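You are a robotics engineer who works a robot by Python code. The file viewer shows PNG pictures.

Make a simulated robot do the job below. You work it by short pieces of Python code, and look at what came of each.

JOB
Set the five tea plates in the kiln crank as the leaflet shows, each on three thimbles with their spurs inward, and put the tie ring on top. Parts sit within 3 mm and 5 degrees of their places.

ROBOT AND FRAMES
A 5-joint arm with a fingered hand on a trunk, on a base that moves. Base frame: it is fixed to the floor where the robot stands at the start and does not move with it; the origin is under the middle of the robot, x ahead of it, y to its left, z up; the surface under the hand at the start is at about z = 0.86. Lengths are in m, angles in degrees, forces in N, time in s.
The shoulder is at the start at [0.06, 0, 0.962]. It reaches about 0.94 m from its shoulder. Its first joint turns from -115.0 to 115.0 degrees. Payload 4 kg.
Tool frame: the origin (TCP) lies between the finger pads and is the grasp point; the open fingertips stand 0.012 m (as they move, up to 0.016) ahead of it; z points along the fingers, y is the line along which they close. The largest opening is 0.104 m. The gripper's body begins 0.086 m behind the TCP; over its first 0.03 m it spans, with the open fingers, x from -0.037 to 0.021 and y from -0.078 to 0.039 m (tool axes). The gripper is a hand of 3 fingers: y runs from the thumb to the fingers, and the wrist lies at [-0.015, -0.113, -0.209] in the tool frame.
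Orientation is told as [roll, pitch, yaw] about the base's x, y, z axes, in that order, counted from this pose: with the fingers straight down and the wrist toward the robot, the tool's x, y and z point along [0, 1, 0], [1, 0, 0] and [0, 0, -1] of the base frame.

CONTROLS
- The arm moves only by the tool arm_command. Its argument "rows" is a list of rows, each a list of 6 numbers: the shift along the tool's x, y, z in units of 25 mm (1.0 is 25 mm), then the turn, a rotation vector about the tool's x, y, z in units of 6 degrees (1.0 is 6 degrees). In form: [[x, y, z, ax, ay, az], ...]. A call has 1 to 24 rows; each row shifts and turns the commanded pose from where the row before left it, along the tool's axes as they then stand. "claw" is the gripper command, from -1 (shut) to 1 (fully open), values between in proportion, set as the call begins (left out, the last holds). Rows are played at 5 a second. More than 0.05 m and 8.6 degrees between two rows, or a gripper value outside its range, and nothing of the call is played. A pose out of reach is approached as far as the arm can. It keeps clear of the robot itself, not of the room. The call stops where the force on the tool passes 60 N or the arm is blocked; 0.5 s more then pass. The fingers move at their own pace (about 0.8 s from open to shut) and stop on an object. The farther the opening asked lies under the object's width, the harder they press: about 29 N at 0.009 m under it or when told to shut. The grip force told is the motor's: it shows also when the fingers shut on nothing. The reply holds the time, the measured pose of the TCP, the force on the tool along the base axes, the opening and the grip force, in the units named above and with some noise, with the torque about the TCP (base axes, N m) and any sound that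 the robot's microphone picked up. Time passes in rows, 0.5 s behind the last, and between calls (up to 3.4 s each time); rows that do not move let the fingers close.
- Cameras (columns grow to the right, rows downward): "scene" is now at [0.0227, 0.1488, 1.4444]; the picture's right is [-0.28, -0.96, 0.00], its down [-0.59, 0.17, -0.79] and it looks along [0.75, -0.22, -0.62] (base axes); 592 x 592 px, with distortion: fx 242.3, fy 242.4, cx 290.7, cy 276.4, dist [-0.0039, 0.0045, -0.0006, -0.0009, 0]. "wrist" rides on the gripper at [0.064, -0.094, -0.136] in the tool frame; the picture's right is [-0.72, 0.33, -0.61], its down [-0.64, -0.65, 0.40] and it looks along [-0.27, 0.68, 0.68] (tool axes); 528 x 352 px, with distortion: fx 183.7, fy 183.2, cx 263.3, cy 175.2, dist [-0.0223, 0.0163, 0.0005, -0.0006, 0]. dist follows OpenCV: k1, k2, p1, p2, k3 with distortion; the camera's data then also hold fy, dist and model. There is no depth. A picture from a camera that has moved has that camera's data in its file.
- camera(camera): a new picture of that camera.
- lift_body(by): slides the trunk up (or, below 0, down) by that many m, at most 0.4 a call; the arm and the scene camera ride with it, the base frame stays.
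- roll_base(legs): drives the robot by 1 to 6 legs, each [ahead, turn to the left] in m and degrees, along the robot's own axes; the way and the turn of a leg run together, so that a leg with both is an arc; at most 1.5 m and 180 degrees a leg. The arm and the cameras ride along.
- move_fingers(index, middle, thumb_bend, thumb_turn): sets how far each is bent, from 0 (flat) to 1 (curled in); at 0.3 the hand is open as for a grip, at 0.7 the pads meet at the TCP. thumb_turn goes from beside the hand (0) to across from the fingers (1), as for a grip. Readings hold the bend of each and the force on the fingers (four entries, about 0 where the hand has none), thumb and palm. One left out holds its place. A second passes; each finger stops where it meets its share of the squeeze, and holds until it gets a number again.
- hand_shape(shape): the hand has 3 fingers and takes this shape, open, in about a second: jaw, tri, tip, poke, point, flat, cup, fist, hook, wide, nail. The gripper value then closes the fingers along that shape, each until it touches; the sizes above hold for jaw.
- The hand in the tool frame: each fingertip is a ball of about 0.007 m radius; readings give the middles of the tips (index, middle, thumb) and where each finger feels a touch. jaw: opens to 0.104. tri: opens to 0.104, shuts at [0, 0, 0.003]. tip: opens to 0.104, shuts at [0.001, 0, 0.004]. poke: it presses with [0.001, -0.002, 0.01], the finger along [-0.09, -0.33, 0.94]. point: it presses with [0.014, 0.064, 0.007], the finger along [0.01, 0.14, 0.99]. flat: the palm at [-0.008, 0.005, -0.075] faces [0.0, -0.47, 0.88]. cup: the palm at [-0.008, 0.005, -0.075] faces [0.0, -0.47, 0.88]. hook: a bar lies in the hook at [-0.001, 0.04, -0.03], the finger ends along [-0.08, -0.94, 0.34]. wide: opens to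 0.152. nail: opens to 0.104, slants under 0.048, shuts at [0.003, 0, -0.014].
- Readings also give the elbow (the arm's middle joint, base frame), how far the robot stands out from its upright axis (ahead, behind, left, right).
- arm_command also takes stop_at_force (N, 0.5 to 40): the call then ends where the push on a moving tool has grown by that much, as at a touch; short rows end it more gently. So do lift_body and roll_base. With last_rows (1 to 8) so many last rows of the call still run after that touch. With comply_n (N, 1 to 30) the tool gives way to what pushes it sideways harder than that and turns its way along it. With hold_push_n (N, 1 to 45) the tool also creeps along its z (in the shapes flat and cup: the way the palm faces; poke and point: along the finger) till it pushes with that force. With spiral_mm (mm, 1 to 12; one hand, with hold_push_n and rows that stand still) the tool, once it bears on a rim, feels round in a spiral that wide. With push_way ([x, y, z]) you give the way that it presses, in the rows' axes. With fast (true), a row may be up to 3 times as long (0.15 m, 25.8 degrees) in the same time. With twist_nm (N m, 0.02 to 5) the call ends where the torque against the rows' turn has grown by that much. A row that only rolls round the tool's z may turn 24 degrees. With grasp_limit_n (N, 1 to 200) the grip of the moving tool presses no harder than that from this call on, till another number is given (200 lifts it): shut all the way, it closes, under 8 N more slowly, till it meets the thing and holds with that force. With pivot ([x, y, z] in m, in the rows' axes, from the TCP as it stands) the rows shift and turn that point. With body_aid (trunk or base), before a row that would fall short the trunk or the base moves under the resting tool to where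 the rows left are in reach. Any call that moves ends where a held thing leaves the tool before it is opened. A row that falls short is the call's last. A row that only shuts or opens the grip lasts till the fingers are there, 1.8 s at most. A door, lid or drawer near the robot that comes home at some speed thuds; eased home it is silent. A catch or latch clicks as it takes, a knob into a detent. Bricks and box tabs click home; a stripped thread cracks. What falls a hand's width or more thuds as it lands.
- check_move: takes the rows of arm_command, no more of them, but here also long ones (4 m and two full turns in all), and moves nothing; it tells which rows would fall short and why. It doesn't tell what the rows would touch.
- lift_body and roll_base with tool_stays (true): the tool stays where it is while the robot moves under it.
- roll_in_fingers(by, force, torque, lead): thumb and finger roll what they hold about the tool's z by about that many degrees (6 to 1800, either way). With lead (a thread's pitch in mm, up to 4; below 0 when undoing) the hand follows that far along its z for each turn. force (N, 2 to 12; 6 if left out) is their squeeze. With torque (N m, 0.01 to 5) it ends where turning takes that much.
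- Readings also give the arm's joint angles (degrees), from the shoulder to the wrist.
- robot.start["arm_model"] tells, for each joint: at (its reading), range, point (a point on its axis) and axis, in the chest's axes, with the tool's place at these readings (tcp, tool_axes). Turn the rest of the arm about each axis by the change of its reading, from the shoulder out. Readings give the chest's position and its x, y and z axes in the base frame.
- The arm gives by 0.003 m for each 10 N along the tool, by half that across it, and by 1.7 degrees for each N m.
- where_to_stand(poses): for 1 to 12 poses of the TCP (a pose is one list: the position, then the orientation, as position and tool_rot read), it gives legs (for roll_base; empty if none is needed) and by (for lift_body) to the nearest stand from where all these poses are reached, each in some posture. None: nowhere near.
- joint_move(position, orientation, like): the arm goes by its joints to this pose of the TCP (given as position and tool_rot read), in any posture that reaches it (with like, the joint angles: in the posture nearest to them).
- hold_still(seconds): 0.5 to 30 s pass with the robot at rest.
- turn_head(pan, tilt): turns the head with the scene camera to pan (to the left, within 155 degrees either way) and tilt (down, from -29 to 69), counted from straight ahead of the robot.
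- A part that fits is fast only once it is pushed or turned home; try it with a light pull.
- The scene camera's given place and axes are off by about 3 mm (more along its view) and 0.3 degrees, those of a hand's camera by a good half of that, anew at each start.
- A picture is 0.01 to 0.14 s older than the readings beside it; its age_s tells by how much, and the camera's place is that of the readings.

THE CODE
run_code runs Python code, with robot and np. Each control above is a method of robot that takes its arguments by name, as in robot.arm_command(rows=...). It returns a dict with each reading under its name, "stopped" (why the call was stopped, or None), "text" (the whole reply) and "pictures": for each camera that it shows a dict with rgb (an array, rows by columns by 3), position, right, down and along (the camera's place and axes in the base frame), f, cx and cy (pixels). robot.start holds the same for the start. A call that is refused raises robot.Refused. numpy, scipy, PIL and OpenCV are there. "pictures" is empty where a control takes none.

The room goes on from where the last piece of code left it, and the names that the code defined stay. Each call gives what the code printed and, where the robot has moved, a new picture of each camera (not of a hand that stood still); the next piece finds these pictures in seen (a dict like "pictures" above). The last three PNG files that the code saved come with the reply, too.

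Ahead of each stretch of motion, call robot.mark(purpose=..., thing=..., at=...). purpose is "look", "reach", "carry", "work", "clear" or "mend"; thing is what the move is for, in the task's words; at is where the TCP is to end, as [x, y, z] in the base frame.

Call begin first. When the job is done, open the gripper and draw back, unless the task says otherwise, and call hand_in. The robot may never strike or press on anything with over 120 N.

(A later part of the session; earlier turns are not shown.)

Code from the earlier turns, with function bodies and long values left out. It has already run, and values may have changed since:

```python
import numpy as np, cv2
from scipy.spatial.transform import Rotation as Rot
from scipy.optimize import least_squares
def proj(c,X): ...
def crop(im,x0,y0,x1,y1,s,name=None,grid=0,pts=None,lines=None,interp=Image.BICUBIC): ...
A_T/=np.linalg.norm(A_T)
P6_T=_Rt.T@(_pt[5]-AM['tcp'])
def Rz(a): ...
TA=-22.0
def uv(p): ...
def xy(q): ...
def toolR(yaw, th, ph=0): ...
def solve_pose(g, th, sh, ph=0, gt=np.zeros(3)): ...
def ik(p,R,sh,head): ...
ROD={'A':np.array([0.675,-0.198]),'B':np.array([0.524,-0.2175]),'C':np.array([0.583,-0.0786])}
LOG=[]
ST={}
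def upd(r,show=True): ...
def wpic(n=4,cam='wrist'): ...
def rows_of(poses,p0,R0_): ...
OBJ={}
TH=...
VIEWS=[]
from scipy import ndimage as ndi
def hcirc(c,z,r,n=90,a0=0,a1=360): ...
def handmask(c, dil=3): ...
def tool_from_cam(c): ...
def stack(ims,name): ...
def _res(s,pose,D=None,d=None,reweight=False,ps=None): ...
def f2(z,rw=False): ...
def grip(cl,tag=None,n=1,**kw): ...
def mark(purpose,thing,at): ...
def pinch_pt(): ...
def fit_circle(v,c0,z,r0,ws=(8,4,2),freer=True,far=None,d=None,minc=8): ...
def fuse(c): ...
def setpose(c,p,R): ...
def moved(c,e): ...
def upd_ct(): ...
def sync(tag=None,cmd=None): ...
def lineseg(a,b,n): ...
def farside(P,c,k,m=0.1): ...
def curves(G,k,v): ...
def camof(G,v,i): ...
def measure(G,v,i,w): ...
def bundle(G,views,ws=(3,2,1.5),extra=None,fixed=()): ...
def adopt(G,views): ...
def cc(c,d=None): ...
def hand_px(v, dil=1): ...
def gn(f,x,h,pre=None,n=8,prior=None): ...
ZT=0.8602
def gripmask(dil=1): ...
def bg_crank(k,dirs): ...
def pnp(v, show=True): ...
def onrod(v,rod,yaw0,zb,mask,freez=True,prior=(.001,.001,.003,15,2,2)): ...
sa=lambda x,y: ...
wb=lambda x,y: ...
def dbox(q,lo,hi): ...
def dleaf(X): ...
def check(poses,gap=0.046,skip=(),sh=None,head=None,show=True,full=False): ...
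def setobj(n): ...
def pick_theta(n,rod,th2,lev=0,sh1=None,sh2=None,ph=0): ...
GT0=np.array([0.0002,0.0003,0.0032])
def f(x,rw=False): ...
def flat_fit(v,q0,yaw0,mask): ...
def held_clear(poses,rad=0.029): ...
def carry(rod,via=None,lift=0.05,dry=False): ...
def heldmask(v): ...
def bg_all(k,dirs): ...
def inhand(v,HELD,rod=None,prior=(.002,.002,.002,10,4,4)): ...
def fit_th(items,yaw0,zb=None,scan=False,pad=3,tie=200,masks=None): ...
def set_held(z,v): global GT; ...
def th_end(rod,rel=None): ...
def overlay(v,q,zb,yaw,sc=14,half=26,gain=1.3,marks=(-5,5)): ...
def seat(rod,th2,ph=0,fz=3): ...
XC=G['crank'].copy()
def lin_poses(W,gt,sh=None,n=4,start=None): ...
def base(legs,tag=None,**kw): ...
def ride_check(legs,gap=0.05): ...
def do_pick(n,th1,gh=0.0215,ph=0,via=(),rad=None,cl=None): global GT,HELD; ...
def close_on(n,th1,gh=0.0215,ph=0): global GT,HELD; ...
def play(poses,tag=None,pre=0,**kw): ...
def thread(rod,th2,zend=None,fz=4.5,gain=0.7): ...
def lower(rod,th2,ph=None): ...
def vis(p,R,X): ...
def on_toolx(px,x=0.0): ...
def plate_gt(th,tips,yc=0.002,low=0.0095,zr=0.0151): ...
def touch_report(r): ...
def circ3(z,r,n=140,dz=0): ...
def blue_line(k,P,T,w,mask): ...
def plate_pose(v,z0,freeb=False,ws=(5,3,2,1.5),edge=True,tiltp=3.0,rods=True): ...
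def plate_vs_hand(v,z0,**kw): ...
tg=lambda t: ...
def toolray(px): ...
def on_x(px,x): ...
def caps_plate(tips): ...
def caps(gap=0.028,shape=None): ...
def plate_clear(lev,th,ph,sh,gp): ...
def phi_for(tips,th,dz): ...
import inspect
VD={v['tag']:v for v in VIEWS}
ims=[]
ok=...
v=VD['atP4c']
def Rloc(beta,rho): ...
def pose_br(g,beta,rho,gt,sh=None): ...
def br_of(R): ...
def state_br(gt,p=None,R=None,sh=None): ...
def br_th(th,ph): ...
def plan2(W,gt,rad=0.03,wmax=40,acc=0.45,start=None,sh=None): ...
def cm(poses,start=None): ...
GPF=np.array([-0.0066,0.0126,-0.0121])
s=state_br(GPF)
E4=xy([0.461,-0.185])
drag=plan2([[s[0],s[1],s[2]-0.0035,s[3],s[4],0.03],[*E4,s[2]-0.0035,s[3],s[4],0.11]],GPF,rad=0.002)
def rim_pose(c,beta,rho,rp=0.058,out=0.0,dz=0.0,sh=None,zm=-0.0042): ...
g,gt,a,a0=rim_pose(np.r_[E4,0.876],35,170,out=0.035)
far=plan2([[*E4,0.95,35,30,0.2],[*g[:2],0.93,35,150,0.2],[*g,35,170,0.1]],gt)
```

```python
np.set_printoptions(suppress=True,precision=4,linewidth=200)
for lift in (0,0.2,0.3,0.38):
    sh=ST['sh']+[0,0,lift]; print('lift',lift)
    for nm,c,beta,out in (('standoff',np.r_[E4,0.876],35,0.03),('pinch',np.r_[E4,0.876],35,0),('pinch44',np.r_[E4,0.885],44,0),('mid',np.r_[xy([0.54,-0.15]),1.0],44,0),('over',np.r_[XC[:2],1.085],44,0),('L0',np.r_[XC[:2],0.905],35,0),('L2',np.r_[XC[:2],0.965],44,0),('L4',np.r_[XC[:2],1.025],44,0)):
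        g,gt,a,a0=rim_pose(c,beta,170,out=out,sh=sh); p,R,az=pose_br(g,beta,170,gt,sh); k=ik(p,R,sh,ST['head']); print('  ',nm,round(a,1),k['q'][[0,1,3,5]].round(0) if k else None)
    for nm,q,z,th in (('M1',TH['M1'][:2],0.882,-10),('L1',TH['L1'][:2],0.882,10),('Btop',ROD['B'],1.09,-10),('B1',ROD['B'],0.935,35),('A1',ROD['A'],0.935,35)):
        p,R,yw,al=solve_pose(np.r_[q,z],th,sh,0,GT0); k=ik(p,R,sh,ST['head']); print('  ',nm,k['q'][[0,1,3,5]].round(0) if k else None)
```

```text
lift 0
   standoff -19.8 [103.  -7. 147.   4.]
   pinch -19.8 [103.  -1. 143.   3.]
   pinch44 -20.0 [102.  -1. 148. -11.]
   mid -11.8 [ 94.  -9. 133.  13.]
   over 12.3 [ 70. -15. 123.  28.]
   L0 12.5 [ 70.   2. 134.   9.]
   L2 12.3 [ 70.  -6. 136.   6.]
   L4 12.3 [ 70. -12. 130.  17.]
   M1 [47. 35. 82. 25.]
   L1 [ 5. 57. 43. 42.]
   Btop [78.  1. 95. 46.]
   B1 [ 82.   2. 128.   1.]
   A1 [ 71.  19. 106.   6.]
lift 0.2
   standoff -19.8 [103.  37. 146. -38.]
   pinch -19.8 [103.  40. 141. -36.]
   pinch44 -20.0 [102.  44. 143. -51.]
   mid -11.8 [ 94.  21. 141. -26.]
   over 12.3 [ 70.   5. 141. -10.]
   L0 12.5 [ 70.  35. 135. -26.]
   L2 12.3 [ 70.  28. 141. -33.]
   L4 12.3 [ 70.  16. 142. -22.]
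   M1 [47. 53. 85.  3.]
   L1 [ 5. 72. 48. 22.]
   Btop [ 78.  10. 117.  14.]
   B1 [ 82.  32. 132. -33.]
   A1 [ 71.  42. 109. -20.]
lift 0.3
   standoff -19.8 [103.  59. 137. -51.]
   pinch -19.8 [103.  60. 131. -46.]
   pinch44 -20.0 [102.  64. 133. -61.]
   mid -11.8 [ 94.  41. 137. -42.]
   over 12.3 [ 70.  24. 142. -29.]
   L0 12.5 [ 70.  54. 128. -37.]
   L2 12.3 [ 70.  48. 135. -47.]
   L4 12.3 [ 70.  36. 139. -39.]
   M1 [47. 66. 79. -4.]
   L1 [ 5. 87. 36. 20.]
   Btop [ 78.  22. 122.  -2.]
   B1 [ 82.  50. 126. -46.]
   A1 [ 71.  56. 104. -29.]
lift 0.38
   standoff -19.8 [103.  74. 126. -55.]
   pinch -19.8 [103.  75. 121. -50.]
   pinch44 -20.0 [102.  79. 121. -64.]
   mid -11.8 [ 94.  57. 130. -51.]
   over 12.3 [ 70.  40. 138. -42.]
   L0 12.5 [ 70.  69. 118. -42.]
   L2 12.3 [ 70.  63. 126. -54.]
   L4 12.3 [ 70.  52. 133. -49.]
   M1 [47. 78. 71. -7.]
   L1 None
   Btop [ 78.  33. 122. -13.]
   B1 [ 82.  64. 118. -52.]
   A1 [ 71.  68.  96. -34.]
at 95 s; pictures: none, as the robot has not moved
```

```python
mark('work','tea plate 1 (slide it to the bench edge)',drag[-1][0])
r=play(drag,'P4edge'); touch_report(r)
zz,pts=plate_vs_hand(ST['c'],[*E4,0.877,0,0]); print(uv(zz[:2]))
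k=cc(ST['c']); L=[proj(k,np.array([[*xy([0.4332,v_]),ZT] for v_ in np.linspace(-0.33,0.05,20)]))]
stack([np.array(crop(np.clip(ST['c']['rgb']*1.2,0,255),0,0,528,352,2.5,lines=L))],'a.png')
```

```text
t 97.5 F [2.5, -0.5, 4.5] gap 0.1321 6.0  
  err mm [ 0.6 -2.2  2.2] deg [-0.14 -0.16 -0.19]
ff [3.0, 2.4, 0.1, 0.0, 6.2, 0.1] bend [0.11, 0.15, 0.2, 0.98] gap 0.1321
[ 0.0048  0.0866 -0.0168] [ 0.0049  0.0815 -0.0161] tip z 0.0223 touch z 0.022
[-0.0134  0.0854 -0.0126] [-0.013   0.0804 -0.0144] tip z 0.0144 touch z 0.0166
[ 0.0031 -0.061   0.0009] [ 0.0015 -0.054   0.0002] tip z 0.0149 touch z 0.0147
plate [ 0.3595 -0.346   0.8785] tilt [-3.3 -0.2] (0.068, 70, 78) in tool [-0.0062  0.0126 -0.0098] | tips (above rim, out from touch) mm [(np.float64(-0.1), np.float64(-2.2)), (np.float64(-8.0), np.float64(-4.5)), (np.float64(0.8), np.float64(-2.4))]
[ 0.4629 -0.1862]
Traceback (most recent call last):
  File "code90", line 6, in <module>
    stack([np.array(crop(np.clip(ST['c']['rgb']*1.2,0,255),0,0,528,352,2.5,lines=L))],'a.png')
                    ~~~~^^^^^^^^^^^^^^^^^^^^^^^^^^^^^^^^^^^^^^^^^^^^^^^^^^^^^^^^^^^
TypeError: 'float' object cannot be interpreted as an integer
at 97 s; pictures: scene, wrist
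```

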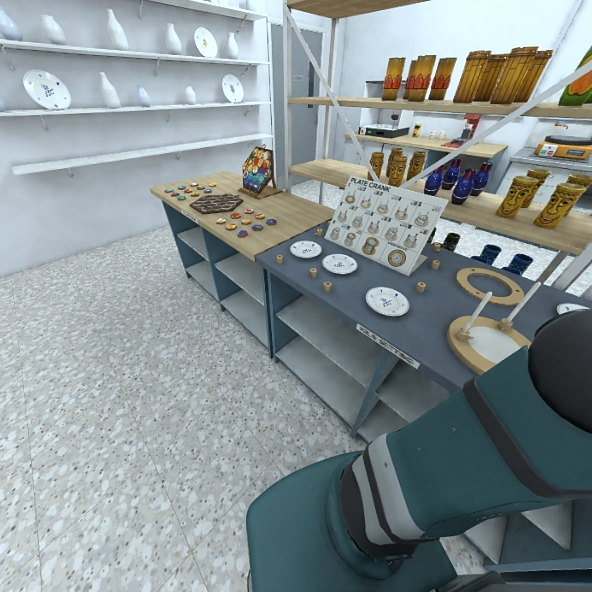

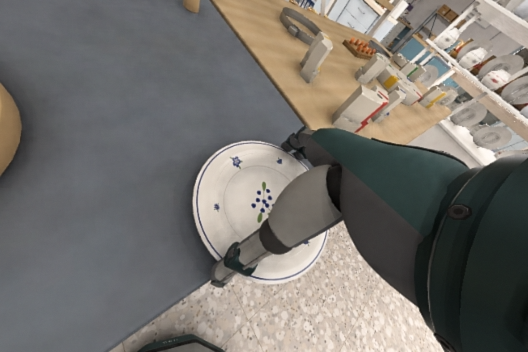

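```python
yd=ST['R'][:,1].copy(); yd[2]=0; yd/=np.linalg.norm(yd)
pa,Ra=ST['p'].copy(),ST['R'].copy(); s=state_br(np.zeros(3))
poses=[pose_br(s[:3]+yd*d+[0,0,dz],s[3],s[4],np.zeros(3))[:2] for d,dz in ((0,0),(0.002,-0.0005),(0.006,-0.001),(0.009,0))]
mark('clear','tea plate 1',poses[-1][0])
r=play(poses,'P4free',claw=1.0); touch_report(r)
zz,pts=plate_vs_hand(ST['c'],[0.3595,-0.346,0.876,0,0]); print(uv(zz[:2]))
k=cc(ST['c']); L=[proj(k,np.array([[*xy([0.4332,v_]),ZT] for v_ in np.linspace(-0.33,0.05,20)]))]
stack([np.array(crop(np.clip(ST['c']['rgb']*1.2,0,255),0,0,528,352,3,lines=L))],'a.png')
```

```text
t 98.7 F [0.2, 0.4, 0.0] gap 0.1518 0.1  
  err mm [-0.6  2.4 -1.5] deg [0.07 0.29 0.33]
ff [0.0, 0.1, 0.0, 0.0, 0.0, 0.0] bend [0.14, 0.16, 0.0, 1.0] gap 0.1518
plate [ 0.3604 -0.3459  0.8764] tilt [-0.1  0.1] (0.063, 61, 71) in tool [-0.0053  0.0062 -0.0086] | tips (above rim, out from touch) mm [(np.float64(3.2), np.float64(0.1)), (np.float64(-2.9), np.float64(0.7)), (np.float64(14.4), np.float64(12.0))]
[ 0.4638 -0.1857]
at 99 s; pictures: scene, wrist, a.png
```

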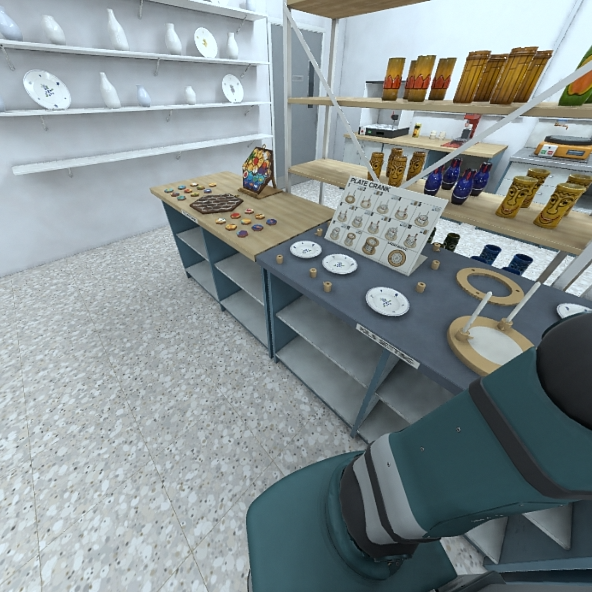

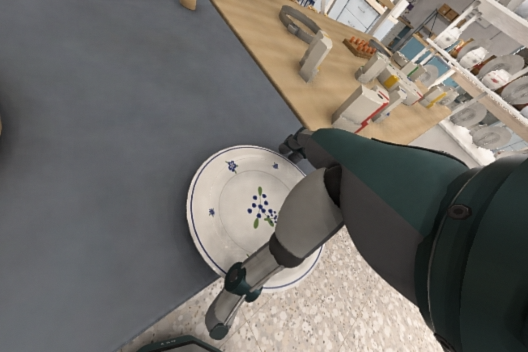

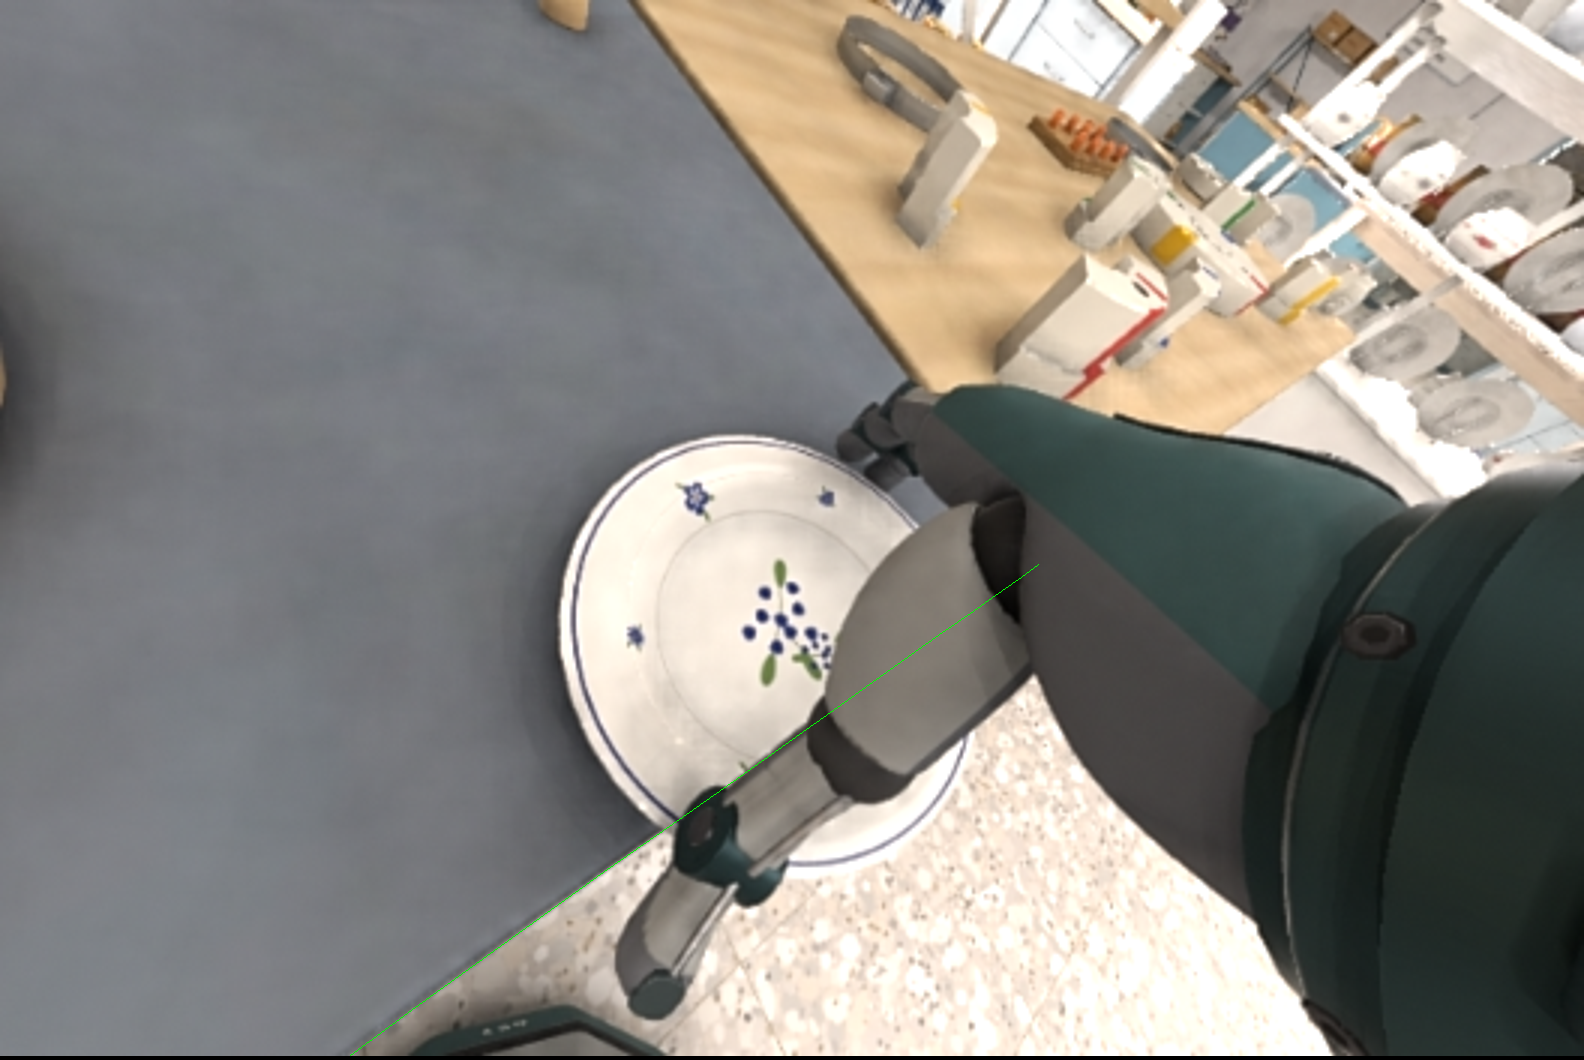

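```python
PC=np.r_[zz[:2],0.876]
sh1=ST['sh']+[0,0,0.3]
g,GR,a,a0=rim_pose(PC,35,170,out=0.03,sh=sh1)
mark('reach','tea plate 1',g)
r=robot.lift_body(by=0.3); upd(r); 
r=robot.turn_head(pan=-68,tilt=56); upd(r); sync('lifted'); print(ST['sh'],uv(ST['sh']),state_br(GR))
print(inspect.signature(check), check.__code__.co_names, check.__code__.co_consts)
```

```text
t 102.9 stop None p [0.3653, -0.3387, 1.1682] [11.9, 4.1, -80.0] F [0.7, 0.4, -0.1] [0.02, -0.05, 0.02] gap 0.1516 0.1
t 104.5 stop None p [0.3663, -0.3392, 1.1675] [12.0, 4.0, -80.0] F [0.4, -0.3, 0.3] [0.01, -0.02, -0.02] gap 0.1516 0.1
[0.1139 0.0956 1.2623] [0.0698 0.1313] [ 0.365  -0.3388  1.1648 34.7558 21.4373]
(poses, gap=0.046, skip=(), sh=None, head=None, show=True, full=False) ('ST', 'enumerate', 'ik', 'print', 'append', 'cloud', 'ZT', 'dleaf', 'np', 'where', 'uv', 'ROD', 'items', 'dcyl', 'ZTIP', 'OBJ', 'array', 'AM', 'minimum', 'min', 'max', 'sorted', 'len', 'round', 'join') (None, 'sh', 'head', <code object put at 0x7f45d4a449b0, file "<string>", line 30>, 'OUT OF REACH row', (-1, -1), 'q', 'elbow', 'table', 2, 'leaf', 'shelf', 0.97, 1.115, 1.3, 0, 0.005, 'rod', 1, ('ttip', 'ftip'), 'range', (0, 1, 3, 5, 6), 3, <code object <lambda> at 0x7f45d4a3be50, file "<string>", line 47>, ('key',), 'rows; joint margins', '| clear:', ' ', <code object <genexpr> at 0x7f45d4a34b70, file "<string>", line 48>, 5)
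at 104 s; pictures: scene, wrist
```

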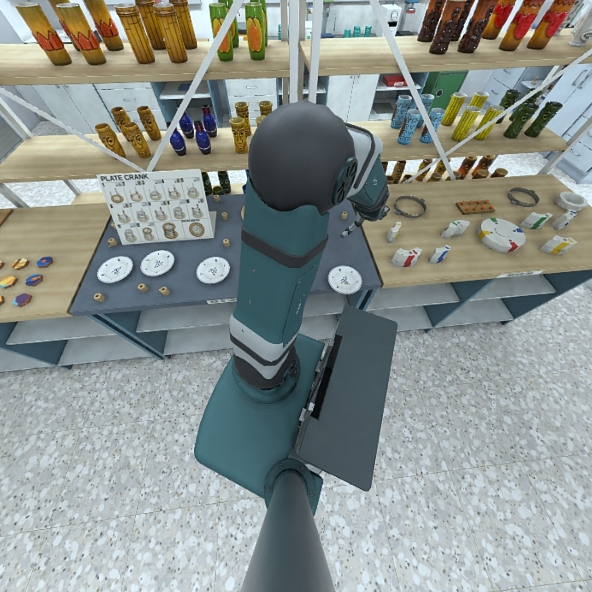

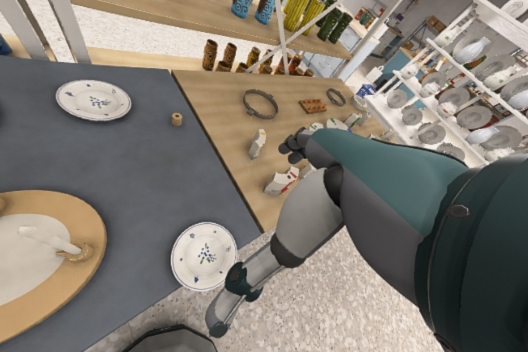

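```python
OBJ['P4']=(PC[:2].copy(),0.072,0.877)
go,GR,a,a0=rim_pose(PC,35,170,out=0.03); g,_,_,_=rim_pose(PC,35,170)
W=[[*(0.6*PC[:2]+0.4*go[:2]),1.03,35,95,0.2],[*go[:2],0.945,35,170,0.2],[*go,35,170,0.12],[*g,35,170,0.06]]
app=plan2(W,GR,rad=[0.04,0.03,0.012],wmax=41)
ST['ptips']=np.array([[0.006,0.027,0.004],[-0.011,0.027,0.004],[0,-0.027,0.003]])
check(app[:-5],0.04); check(app,0.04,skip=('P4',)); cm(app)
for p,R in app[::2]:
    t=ST['ptips']@R.T+p; print(ik(p,R,ST['sh'],ST['head'])['q'][[0,1,3,5,6]].round(0),(np.hypot(*(t[:,:2]-PC[:2]).T)*1000).round(0),((t[:,2]-0.876)*1000).round(0),uv(t[:,:2])[:,0].round(3))
s=wpic(6,'scene'); stack([np.array(crop(s['rgb'],70,150,270,320,7,grid=20))],'a.png'); SC1=s
```

```text
19 rows; joint margins [ 6. 29.  4. 71.  4.] | clear: P4 33(ftip@18) table 45(ftip@18) rodB 174(ttip@7) crank 192(ftip@18) sB 205(ftip@18)
24 rows; joint margins [ 6. 29.  4. 66.  2.] | clear: table -23(ftip@23) rodB 174(ttip@7) crank 184(ftip@23) sB 197(ftip@23) mould 226(ftip@9)
every row is in reach
fingertips at the last pose, as now bent (base frame): [[0.281, -0.281, 0.8], [0.297, -0.271, 0.798], [0.329, -0.31, 0.958]]
[103.  11. 122.  12.  23.] [23. 20. 34.] [284. 280. 288.] [0.484 0.47  0.452]
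[104.  13. 125.   7.  37.] [17. 19. 37.] [259. 253. 265.] [0.474 0.458 0.451]
[105.  16. 129.   0.  52.] [16. 24. 40.] [229. 222. 239.] [0.461 0.446 0.449]
[106.  19. 133.  -7.  68.] [22. 31. 41.] [198. 189. 213.] [0.448 0.434 0.447]
[106.  24. 136. -14.  84.] [31. 40. 41.] [166. 156. 187.] [0.435 0.424 0.445]
[106.  28. 138. -21. 100.] [42. 49. 42.] [137. 127. 165.] [0.422 0.414 0.439]
[106.  32. 140. -27. 117.] [56. 61. 48.] [113. 105. 149.] [0.408 0.405 0.431]
[105.  36. 142. -33. 134.] [69. 72. 55.] [ 91.  84. 132.] [0.395 0.396 0.42 ]
[104.  41. 143. -38. 151.] [82. 83. 65.] [ 68.  63. 115.] [0.384 0.389 0.408]
[103.  47. 142. -44. 168.] [94. 92. 76.] [39. 37. 89.] [0.375 0.383 0.395]
[103.  57. 137. -49. 170.] [95. 93. 78.] [-11. -12.  40.] [0.374 0.383 0.393]
[103.  60. 132. -47. 170.] [75. 72. 57.] [-27. -28.  24.] [0.391 0.4   0.411]
at 104 s; pictures: scene, wrist, a.png
```

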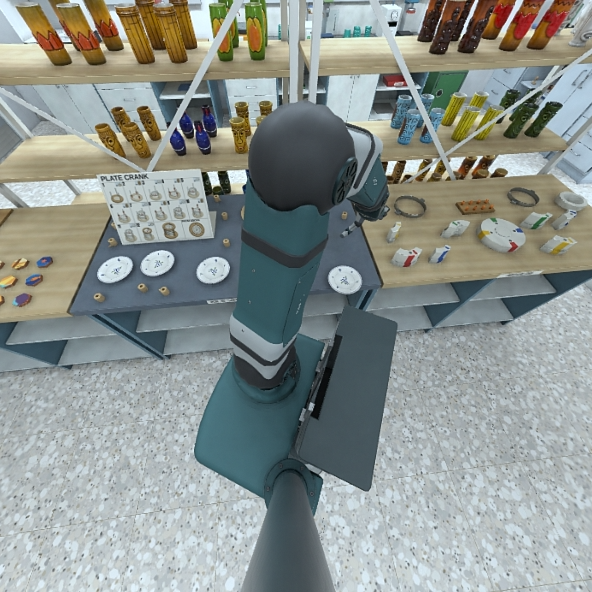

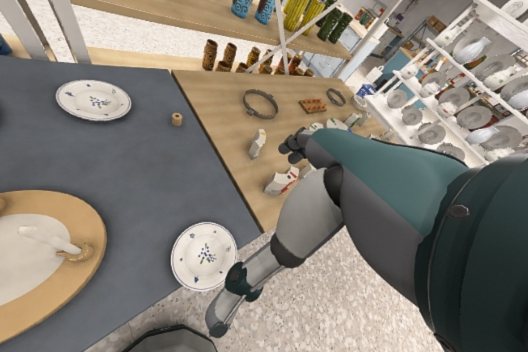

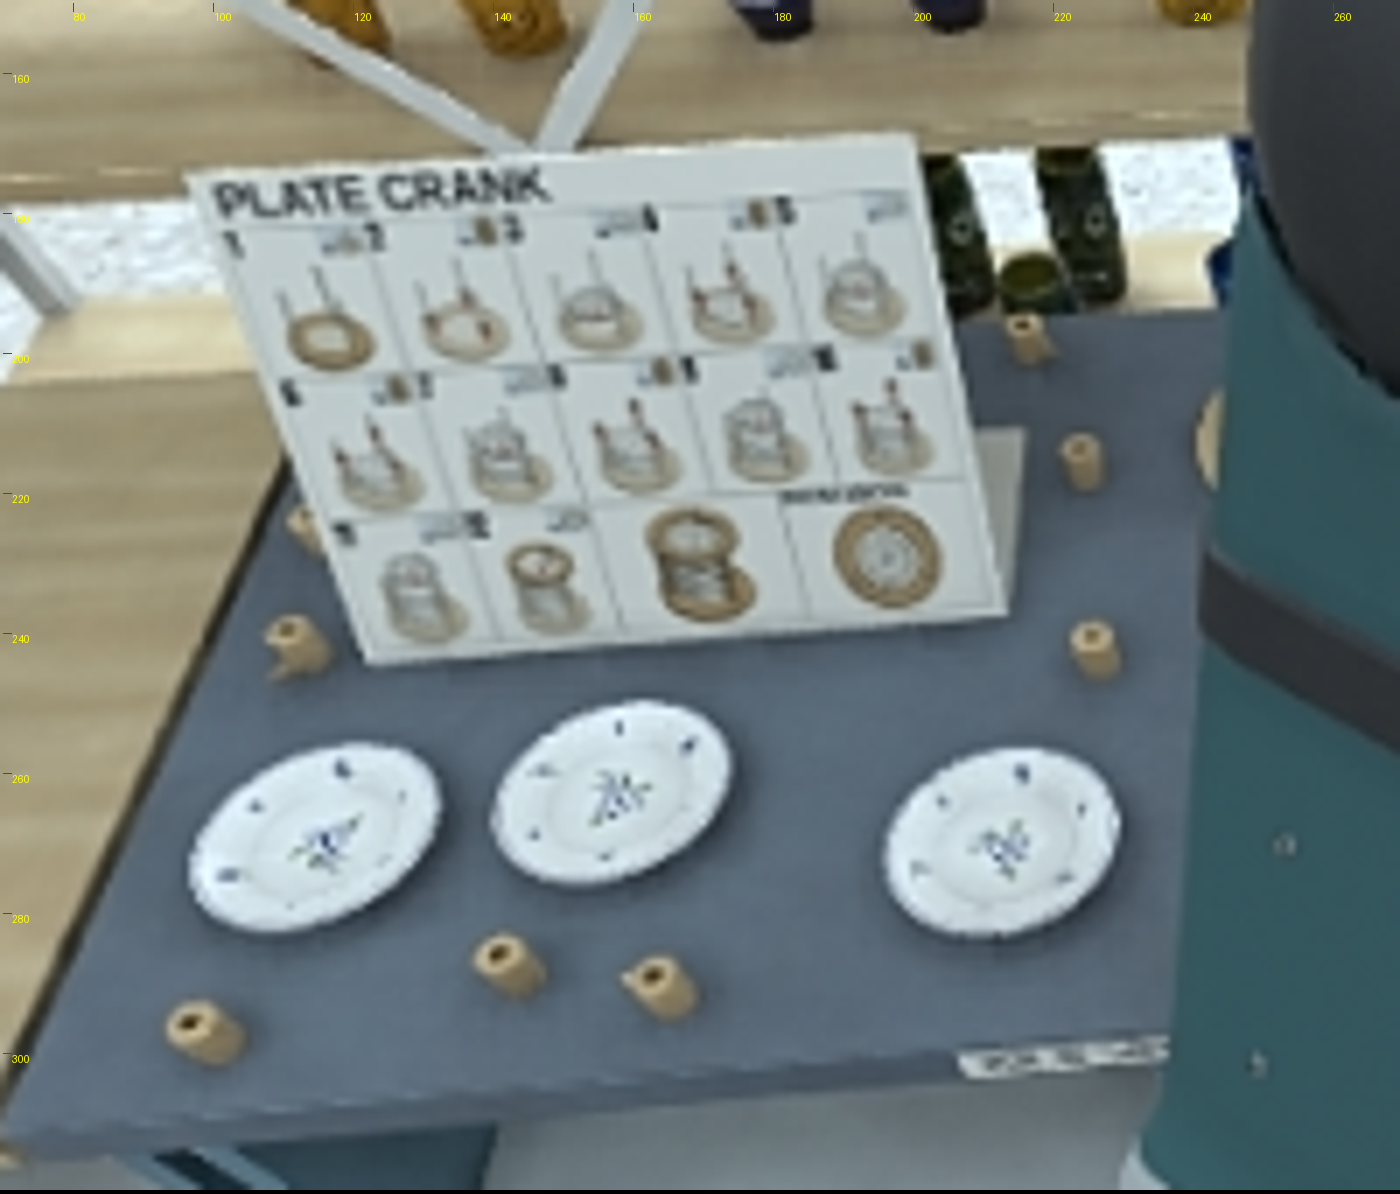

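```python
def clw(gap): return float(np.clip(2*gap/0.152-1,-1,1))
r=play(app,'P4rim',claw=clw(0.04)); touch_report(r); print(r['fingertips'],r['joint angles'],state_br(GR))
ST['ptips']=np.array(r['fingertips'])
zz,pts=plate_vs_hand(ST['c'],[*PC,0,0]); print(uv(zz[:2]))
stack([np.array(crop(np.clip(ST['c']['rgb']*1.1,0,255),0,0,528,352,3,pts=list(pts[::3])))],'a.png')
```

```text
t 109.6 F [0.4, -0.4, -0.1] gap 0.0402 0.1  
  err mm [1.9 0.6 0.5] deg [-0.09 -0.25 -0.13]
ff [0.0, 0.0, 0.1, 0.0, 0.0, 0.0] bend [0.55, 0.55, 0.54, 1.0] gap 0.0402
[[0.0059, 0.0268, 0.0041], [-0.0108, 0.0271, 0.003], [-0.0004, -0.0283, 0.0034]] [102.1, 59.9, 0.0, 131.0, 0.0, -46.1, 170.3] [  0.319   -0.3068   0.8723  35.1967 170.5174]
plate [ 0.3608 -0.3453  0.876 ] tilt [-0.1 -0.1] (0.053, 66, 102) in tool [-0.012  -0.022   0.0549] | tips (above rim, out from touch) mm [(np.float64(-28.4), np.float64(-10.4)), (np.float64(-30.0), np.float64(-12.5)), (np.float64(23.2), np.float64(-29.5))]
[ 0.4639 -0.185 ]
at 110 s; pictures: scene, wrist, a.png
```

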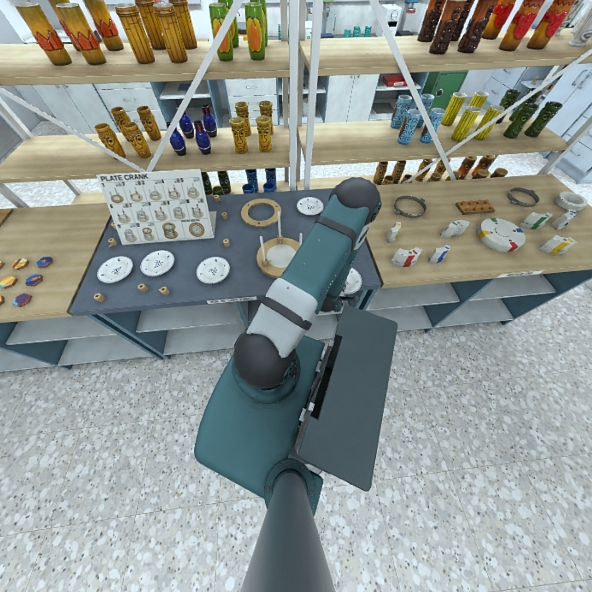

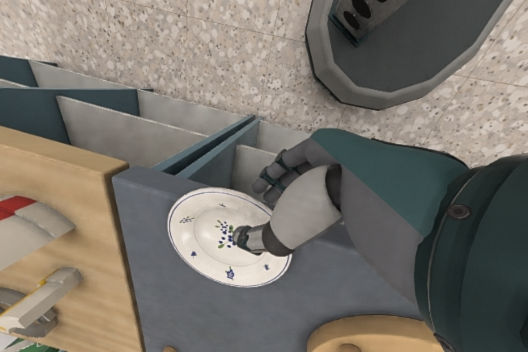

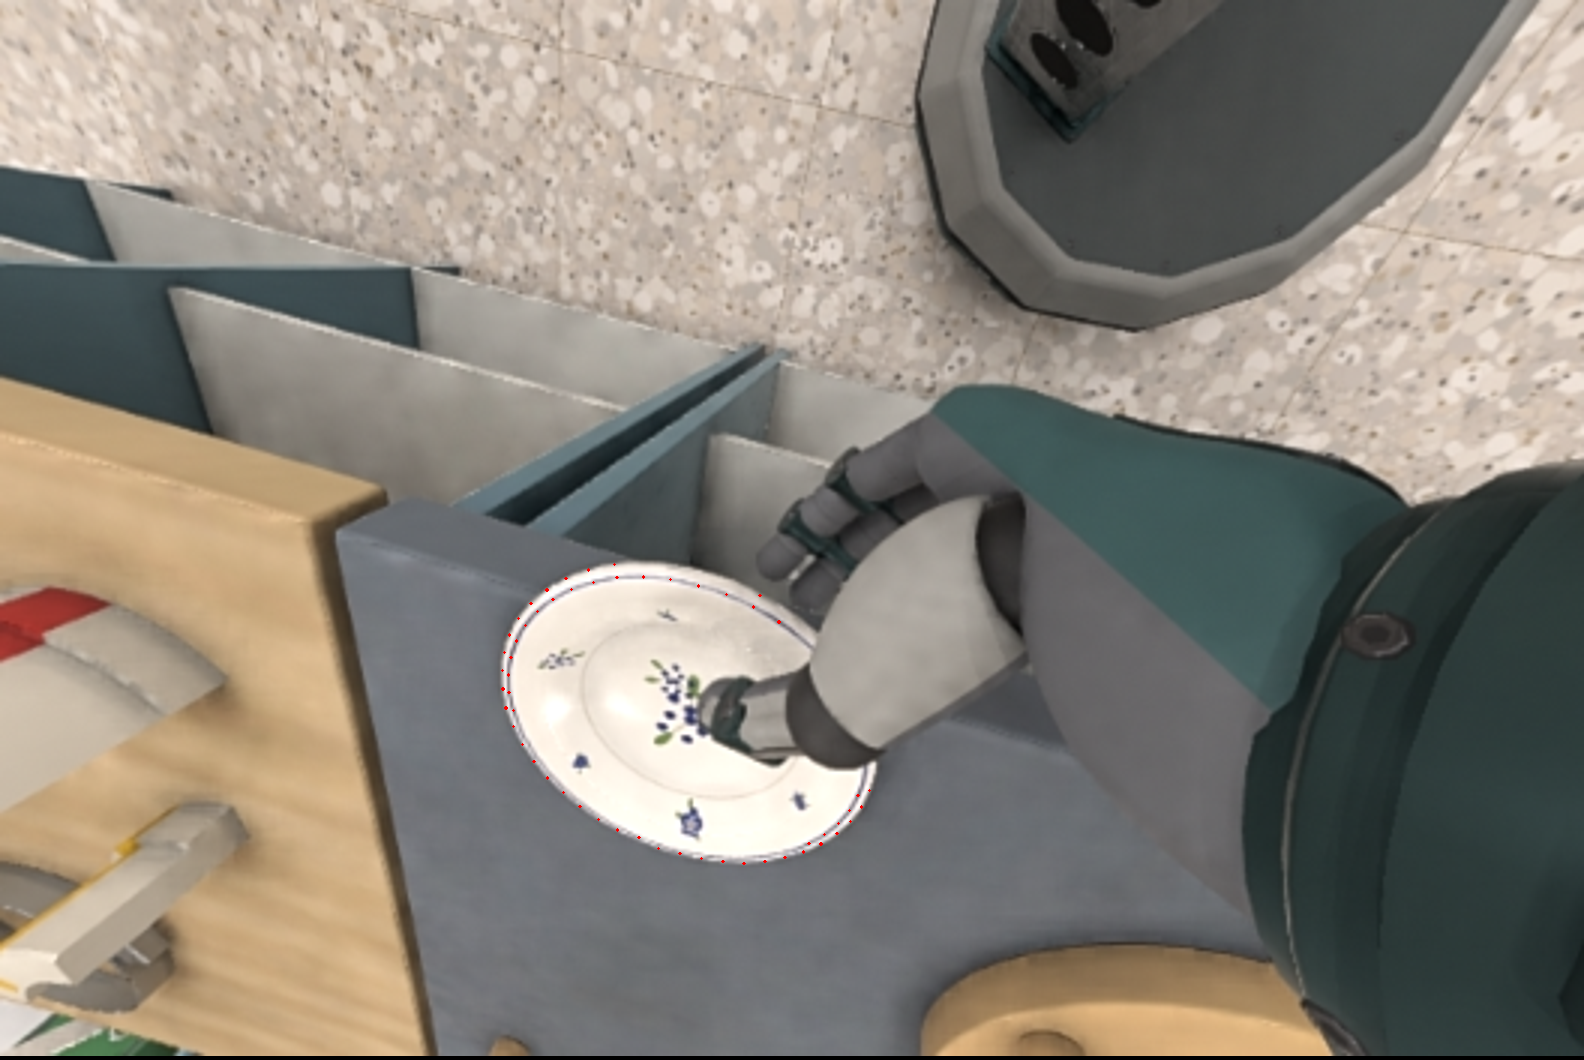

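```python
for nm,px,x_ in (('tip',(775,560),0.006),('dip',(803,530),0.008),('pip',(848,482),0.010),('mcp',(945,452),0.013)): print(nm,np.ravel(on_x(np.array(px)/3,x_)))
r=robot.arm_command(rows=[[0]*6]*5,claw=-1,grasp_limit_n=200); upd(r); sync('P4pinch'); touch_report(r); print(r['fingertips'],r.get('mean force'),r['ft_torque'])
zz,pts=plate_vs_hand(ST['c'],[*PC,0,0],tiltp=20); print(uv(zz[:2]))
stack([np.array(crop(np.clip(ST['c']['rgb']*1.1,0,255),140,110,360,310,6,pts=list(pts[::3])))],'a.png')
```

```text
tip [0.006  0.0259 0.0021]
dip [ 0.008   0.0305 -0.0132]
pip [ 0.01    0.0393 -0.0337]
mcp [ 0.013   0.0132 -0.0787]
t 112.6 stop None p [0.316, -0.3051, 0.875] [17.4, 71.3, 142.2] F [0.3, -1.2, 1.8] [-0.03, -0.02, 0.0] gap 0.0005 29.4
ff [15.9, 8.7, 0.1, 0.0, 27.4, 0.0] bend [0.7, 0.71, 0.7, 1.0] gap 0.0005
[0.0058 0.0061 0.0047] [0.0053 0.0022 0.002 ] tip z 0.0076 touch z 0.0121
[-0.0088  0.0051  0.0034] [-0.0092  0.0009  0.0013] tip z 0.0075 touch z 0.0121
[ 0.0002 -0.0072  0.0023] [-0.0002 -0.0036  0.0036] tip z 0.0204 touch z 0.0165
[[0.0058, 0.0061, 0.0047], [-0.0088, 0.0051, 0.0034], [0.0002, -0.0072, 0.0023]] [0.22, -0.31, 0.72] [-0.03, -0.02, 0.0]
plate [ 0.3599 -0.3458  0.8762] tilt [-0.2 -0.2] (0.052, 57, 107) in tool [-0.0119 -0.0207  0.0545] | tips (above rim, out from touch) mm [(np.float64(-8.1), np.float64(-18.6)), (np.float64(-8.2), np.float64(-20.6)), (np.float64(4.7), np.float64(-22.2))]
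[ 0.4632 -0.1858]
at 113 s; pictures: scene, wrist, a.png
```

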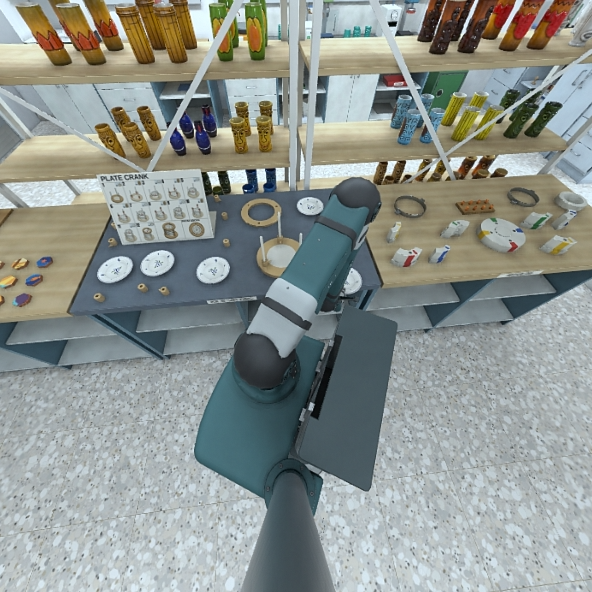

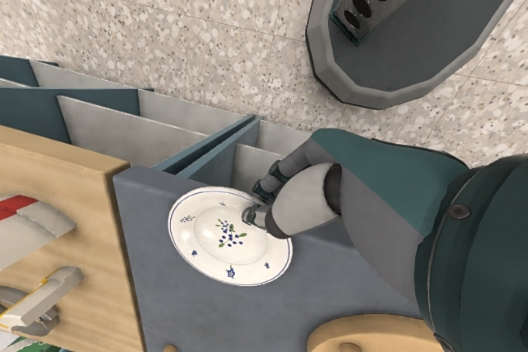

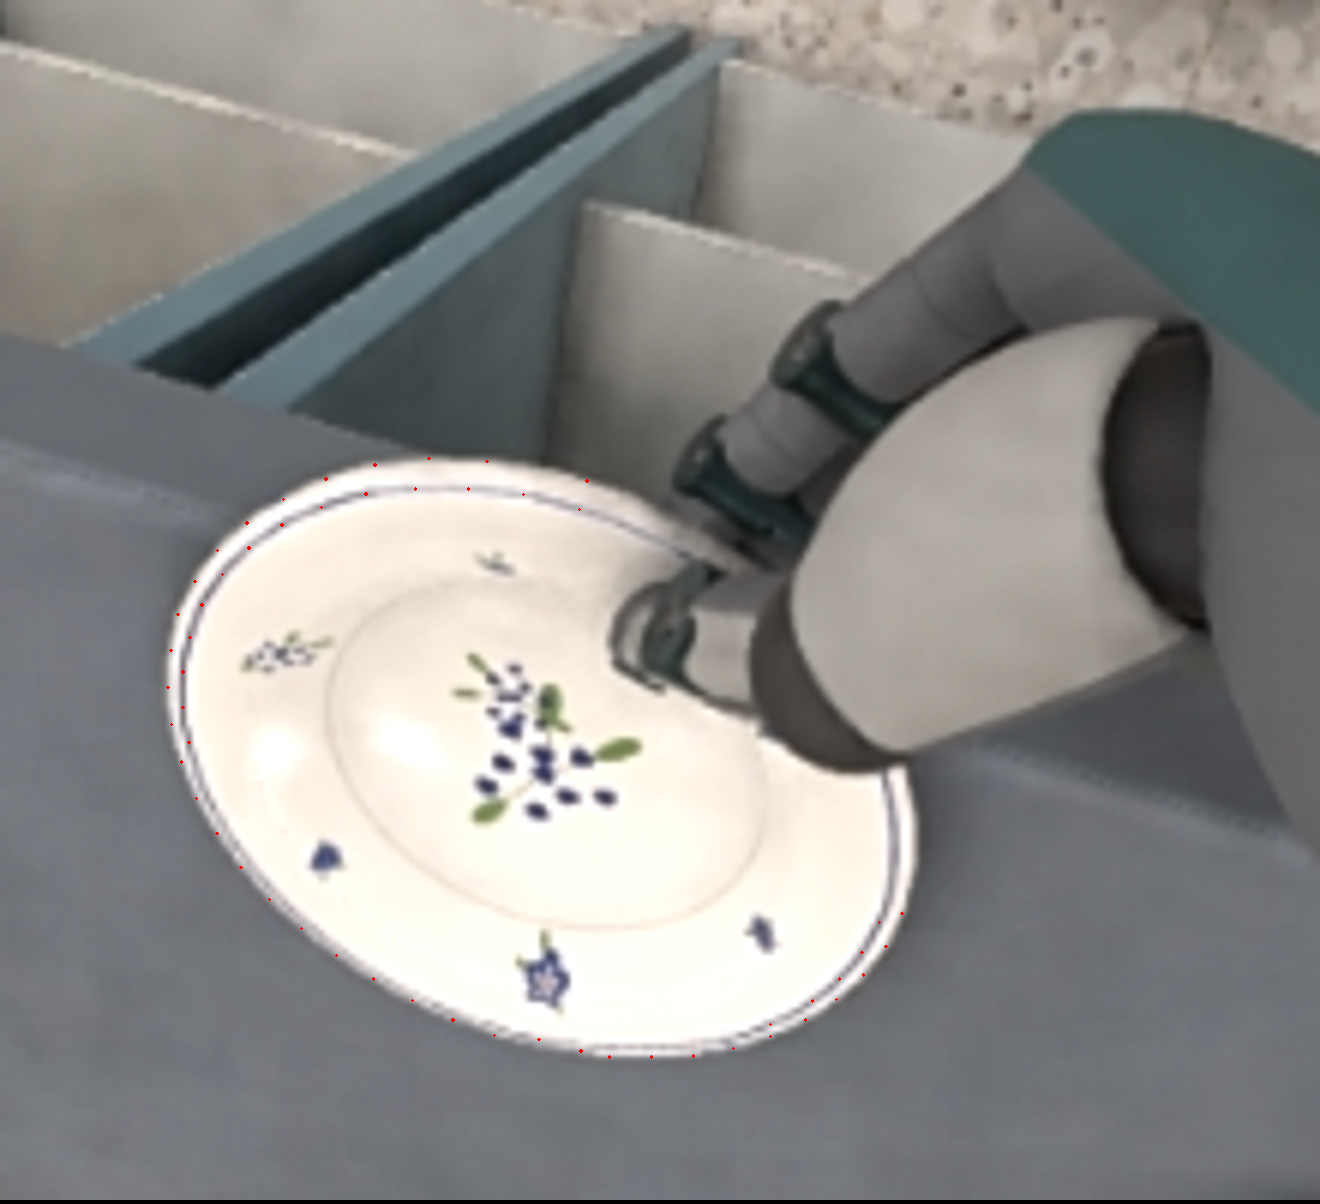

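```python
s=state_br(GR); ind=np.r_[xy([1,0]),0]; print(s)
rad_=np.r_[(s[:2]-ST['sh'][:2])/np.linalg.norm(s[:2]-ST['sh'][:2]),0]
mark('carry','tea plate 1',np.r_[XC[:2]-0.058*xy([1,0]),0.90])
up=plan2([[*(s[:3]+[0,0,0.022]),39,170,0.05],[*(s[:3]+[0,0,0.045]+0.02*ind),42,170,0.06]],GR,rad=0.008)
r=play(up+[up[-1]]*2,'P4up'); touch_report(r); print(r['fingertips'],r['ft_torque'],state_br(GR))
c0=ST['p']+ST['R']@np.array([-0.0119,-0.012,0.057])
stack([np.array(crop(np.clip(ST['c']['rgb']*1.1,0,255),140,110,360,310,6))],'a.png')
```

```text
[  0.3188  -0.3077   0.8733  35.4048 170.5102]
t 114.4 F [0.24, 0.14, -1.35] gap 0.0008 29.1  
  err mm [-1.5  1.5 -0.1] deg [0.15 0.21 0.07]
ff [16.9, 11.2, 0.1, 0.0, 26.4, 0.0] bend [0.71, 0.7, 0.7, 1.0] gap 0.0008
[0.0063 0.0049 0.0033] [0.0051 0.0009 0.0037] tip z 0.0541 touch z 0.0578
[-0.0081  0.0069  0.0033] [-0.0092  0.0043  0.0037] tip z 0.0505 touch z 0.0528
[-0.0009 -0.0063  0.0016] [-0.0003 -0.0027  0.0019] tip z 0.0645 touch z 0.061
[[0.0063, 0.0049, 0.0033], [-0.0081, 0.0069, 0.0033], [-0.0009, -0.0063, 0.0016]] [0.03, 0.06, 0.04] [  0.3358  -0.3137   0.9182  41.7643 169.7955]
at 114 s; pictures: scene, wrist, a.png
```

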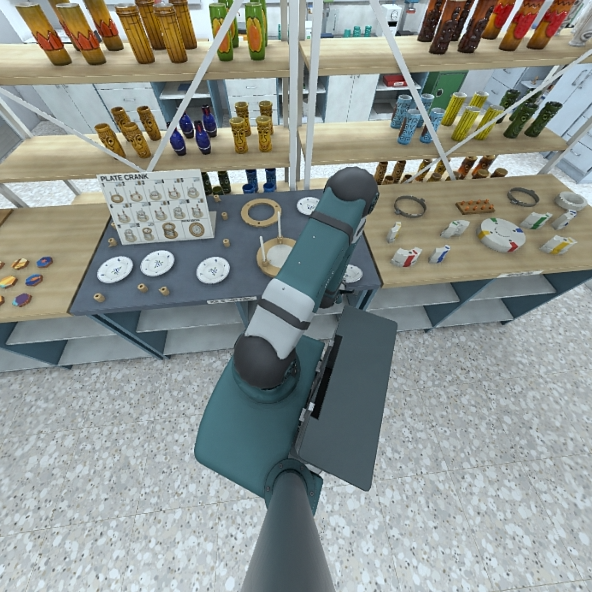

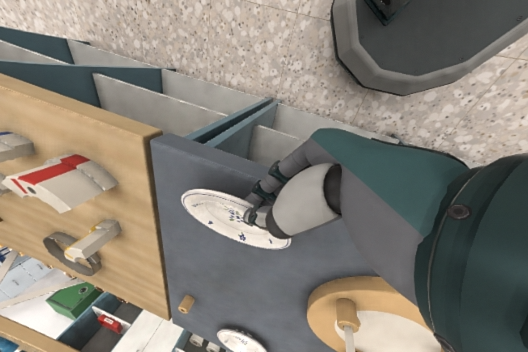

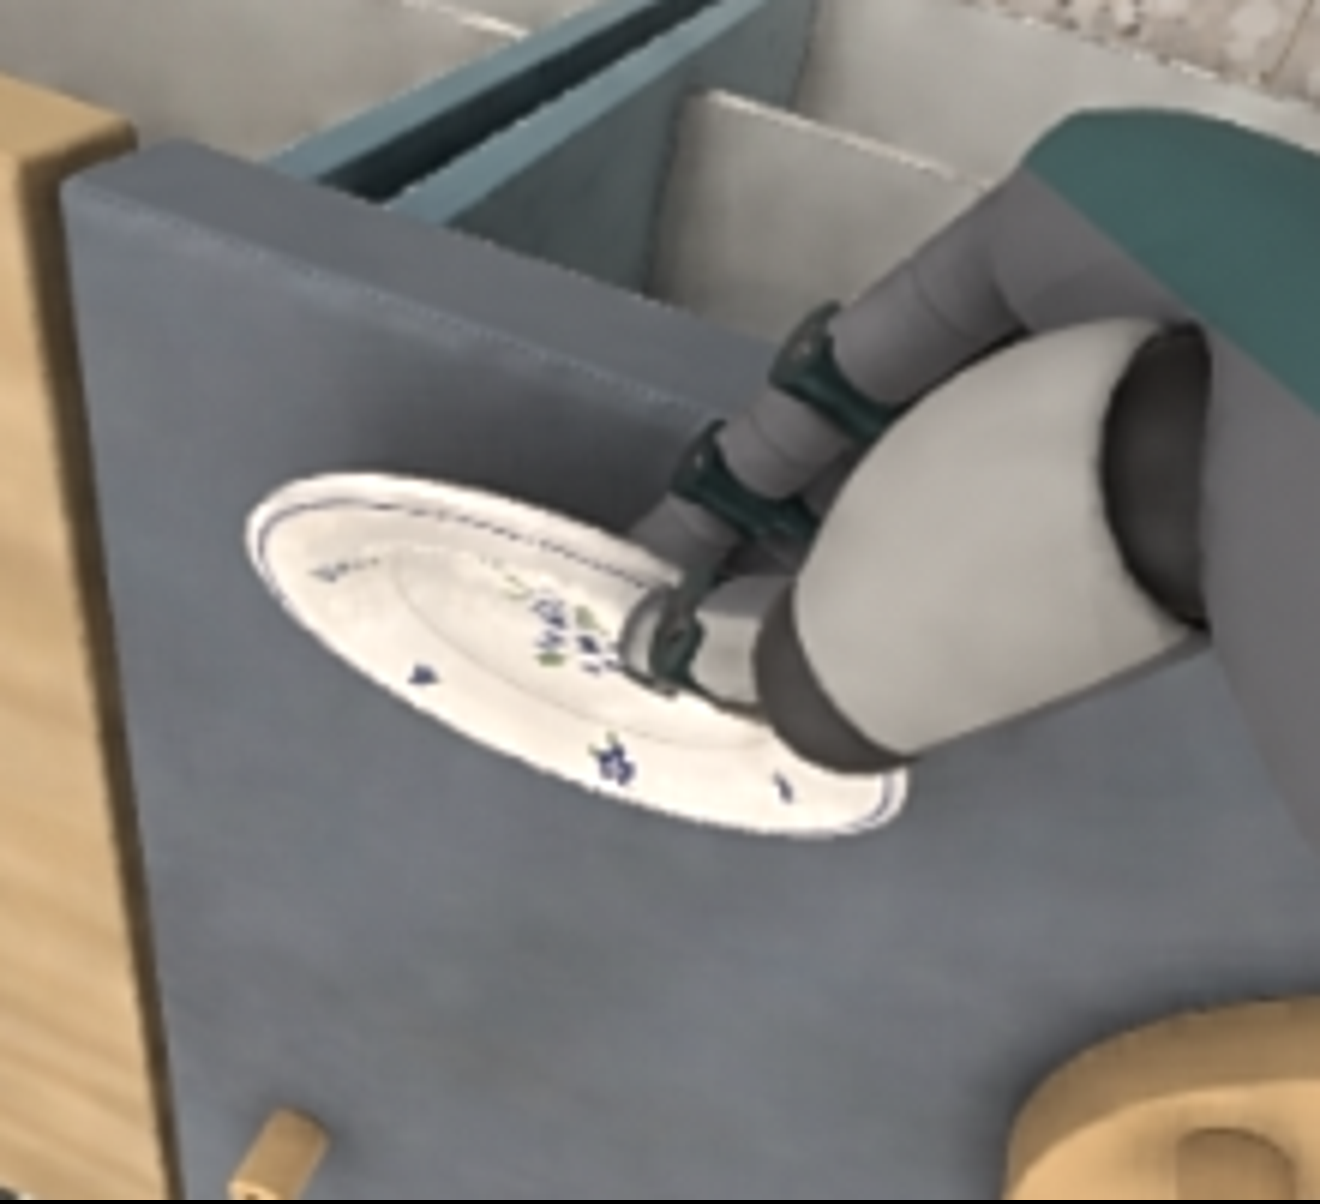

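```python
def plate_from_px(v,px,z0):
    k=cc(v); px=np.array(px,float)
    def f(y):
        P=proj(k,circ3(np.r_[y,0,0,0],0.0703,n=720,dz=-0.0007)[0]); return np.array([np.hypot(*(P-q).T).min() for q in px])
    s=least_squares(f,z0,x_scale=[.001]*3+[1,1],diff_step=None,jac='3-point'); return s.x,np.abs(s.fun).mean()
def plate_rep(v,z):
    p,R=tool_from_cam(v); n=Rot.from_rotvec([z[3],z[4],0],degrees=True).apply([0,0,1]); nt=R.T@n; ct=R.T@(z[:3]-p)
    Rm=Rot.from_rotvec([z[3],z[4],0],degrees=True).as_matrix(); T_=[Rm.T@(p+R@t-z[:3]) for t in v['tips']]
    zd=R[:,2]*[1,1,0]; zd/=np.linalg.norm(zd); lf=np.array([-zd[1],zd[0],0])
    print('centre',z[:3].round(4),'uv',uv(z[:2]),'far edge down',np.degrees(np.arcsin(n@zd)).round(1),'left down',np.degrees(np.arcsin(n@lf)).round(1),'| tool: c',ct,'n',nt.round(3),'pitch',np.degrees(np.arctan2(nt[2],-nt[1])).round(1),'| tips r,z',[(round(np.hypot(t[0],t[1])*1000,1),round(t[2]*1000,1)) for t in np.array(T_).tolist()])
    return ct,nt
px=np.array([(246,535),(262,495),(330,472),(430,482),(520,510),(620,543),(270,595),(330,660),(430,725),(560,783),(700,822),(820,838),(885,825),(908,785)])/6+[140,110]-0.5
v=ST['c']; n0=Rot.from_rotvec(np.cross([0,0,1],ST['R'][:,2])*18,degrees=True).as_rotvec(degrees=True)
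z,e=plate_from_px(v,px,np.r_[ST['p']+ST['R']@[-0.012,0.003,0.058],n0[:2]]); print(z,e)
o=plate_pose(v,z,tiltp=30,ws=(2,1.5,1.5)); print(o[1:4]); plate_rep(v,o[0]); plate_rep(VIEWS[-2],zz)
print('lowest edge z above bench',circ3(o[0],0.0703,dz=-0.003)[0][:,2].min()-ZT, 'foot',circ3(o[0],0.041,dz=-0.0158)[0][:,2].min()-ZT)
```

```text
[ 0.3765 -0.3535  0.8989  6.3917 20.3239] 0.3856980501509197
(0.052, 32, 64)
centre [ 0.3777 -0.3535  0.8984] uv [ 0.4826 -0.1863] far edge down 18.5 left down 13.2 | tool: c [-0.0127  0.0066  0.063 ] n [-0.111 -0.986  0.126] pitch 7.3 | tips r,z [(np.float64(62.2), -8.0), (np.float64(59.3), -8.3), (np.float64(63.8), 3.7)]
centre [ 0.3599 -0.3458  0.8762] uv [ 0.4632 -0.1858] far edge down -0.3 left down -0.0 | tool: c [-0.0119 -0.0207  0.0545] n [ 0.096 -0.945 -0.312] pitch -18.3 | tips r,z [(np.float64(58.7), -8.1), (np.float64(56.7), -8.2), (np.float64(55.1), 4.7)]
lowest edge z above bench 0.007943357943243412 foot 0.007630173676343777
at 114 s; pictures: none, as the robot has not moved
```

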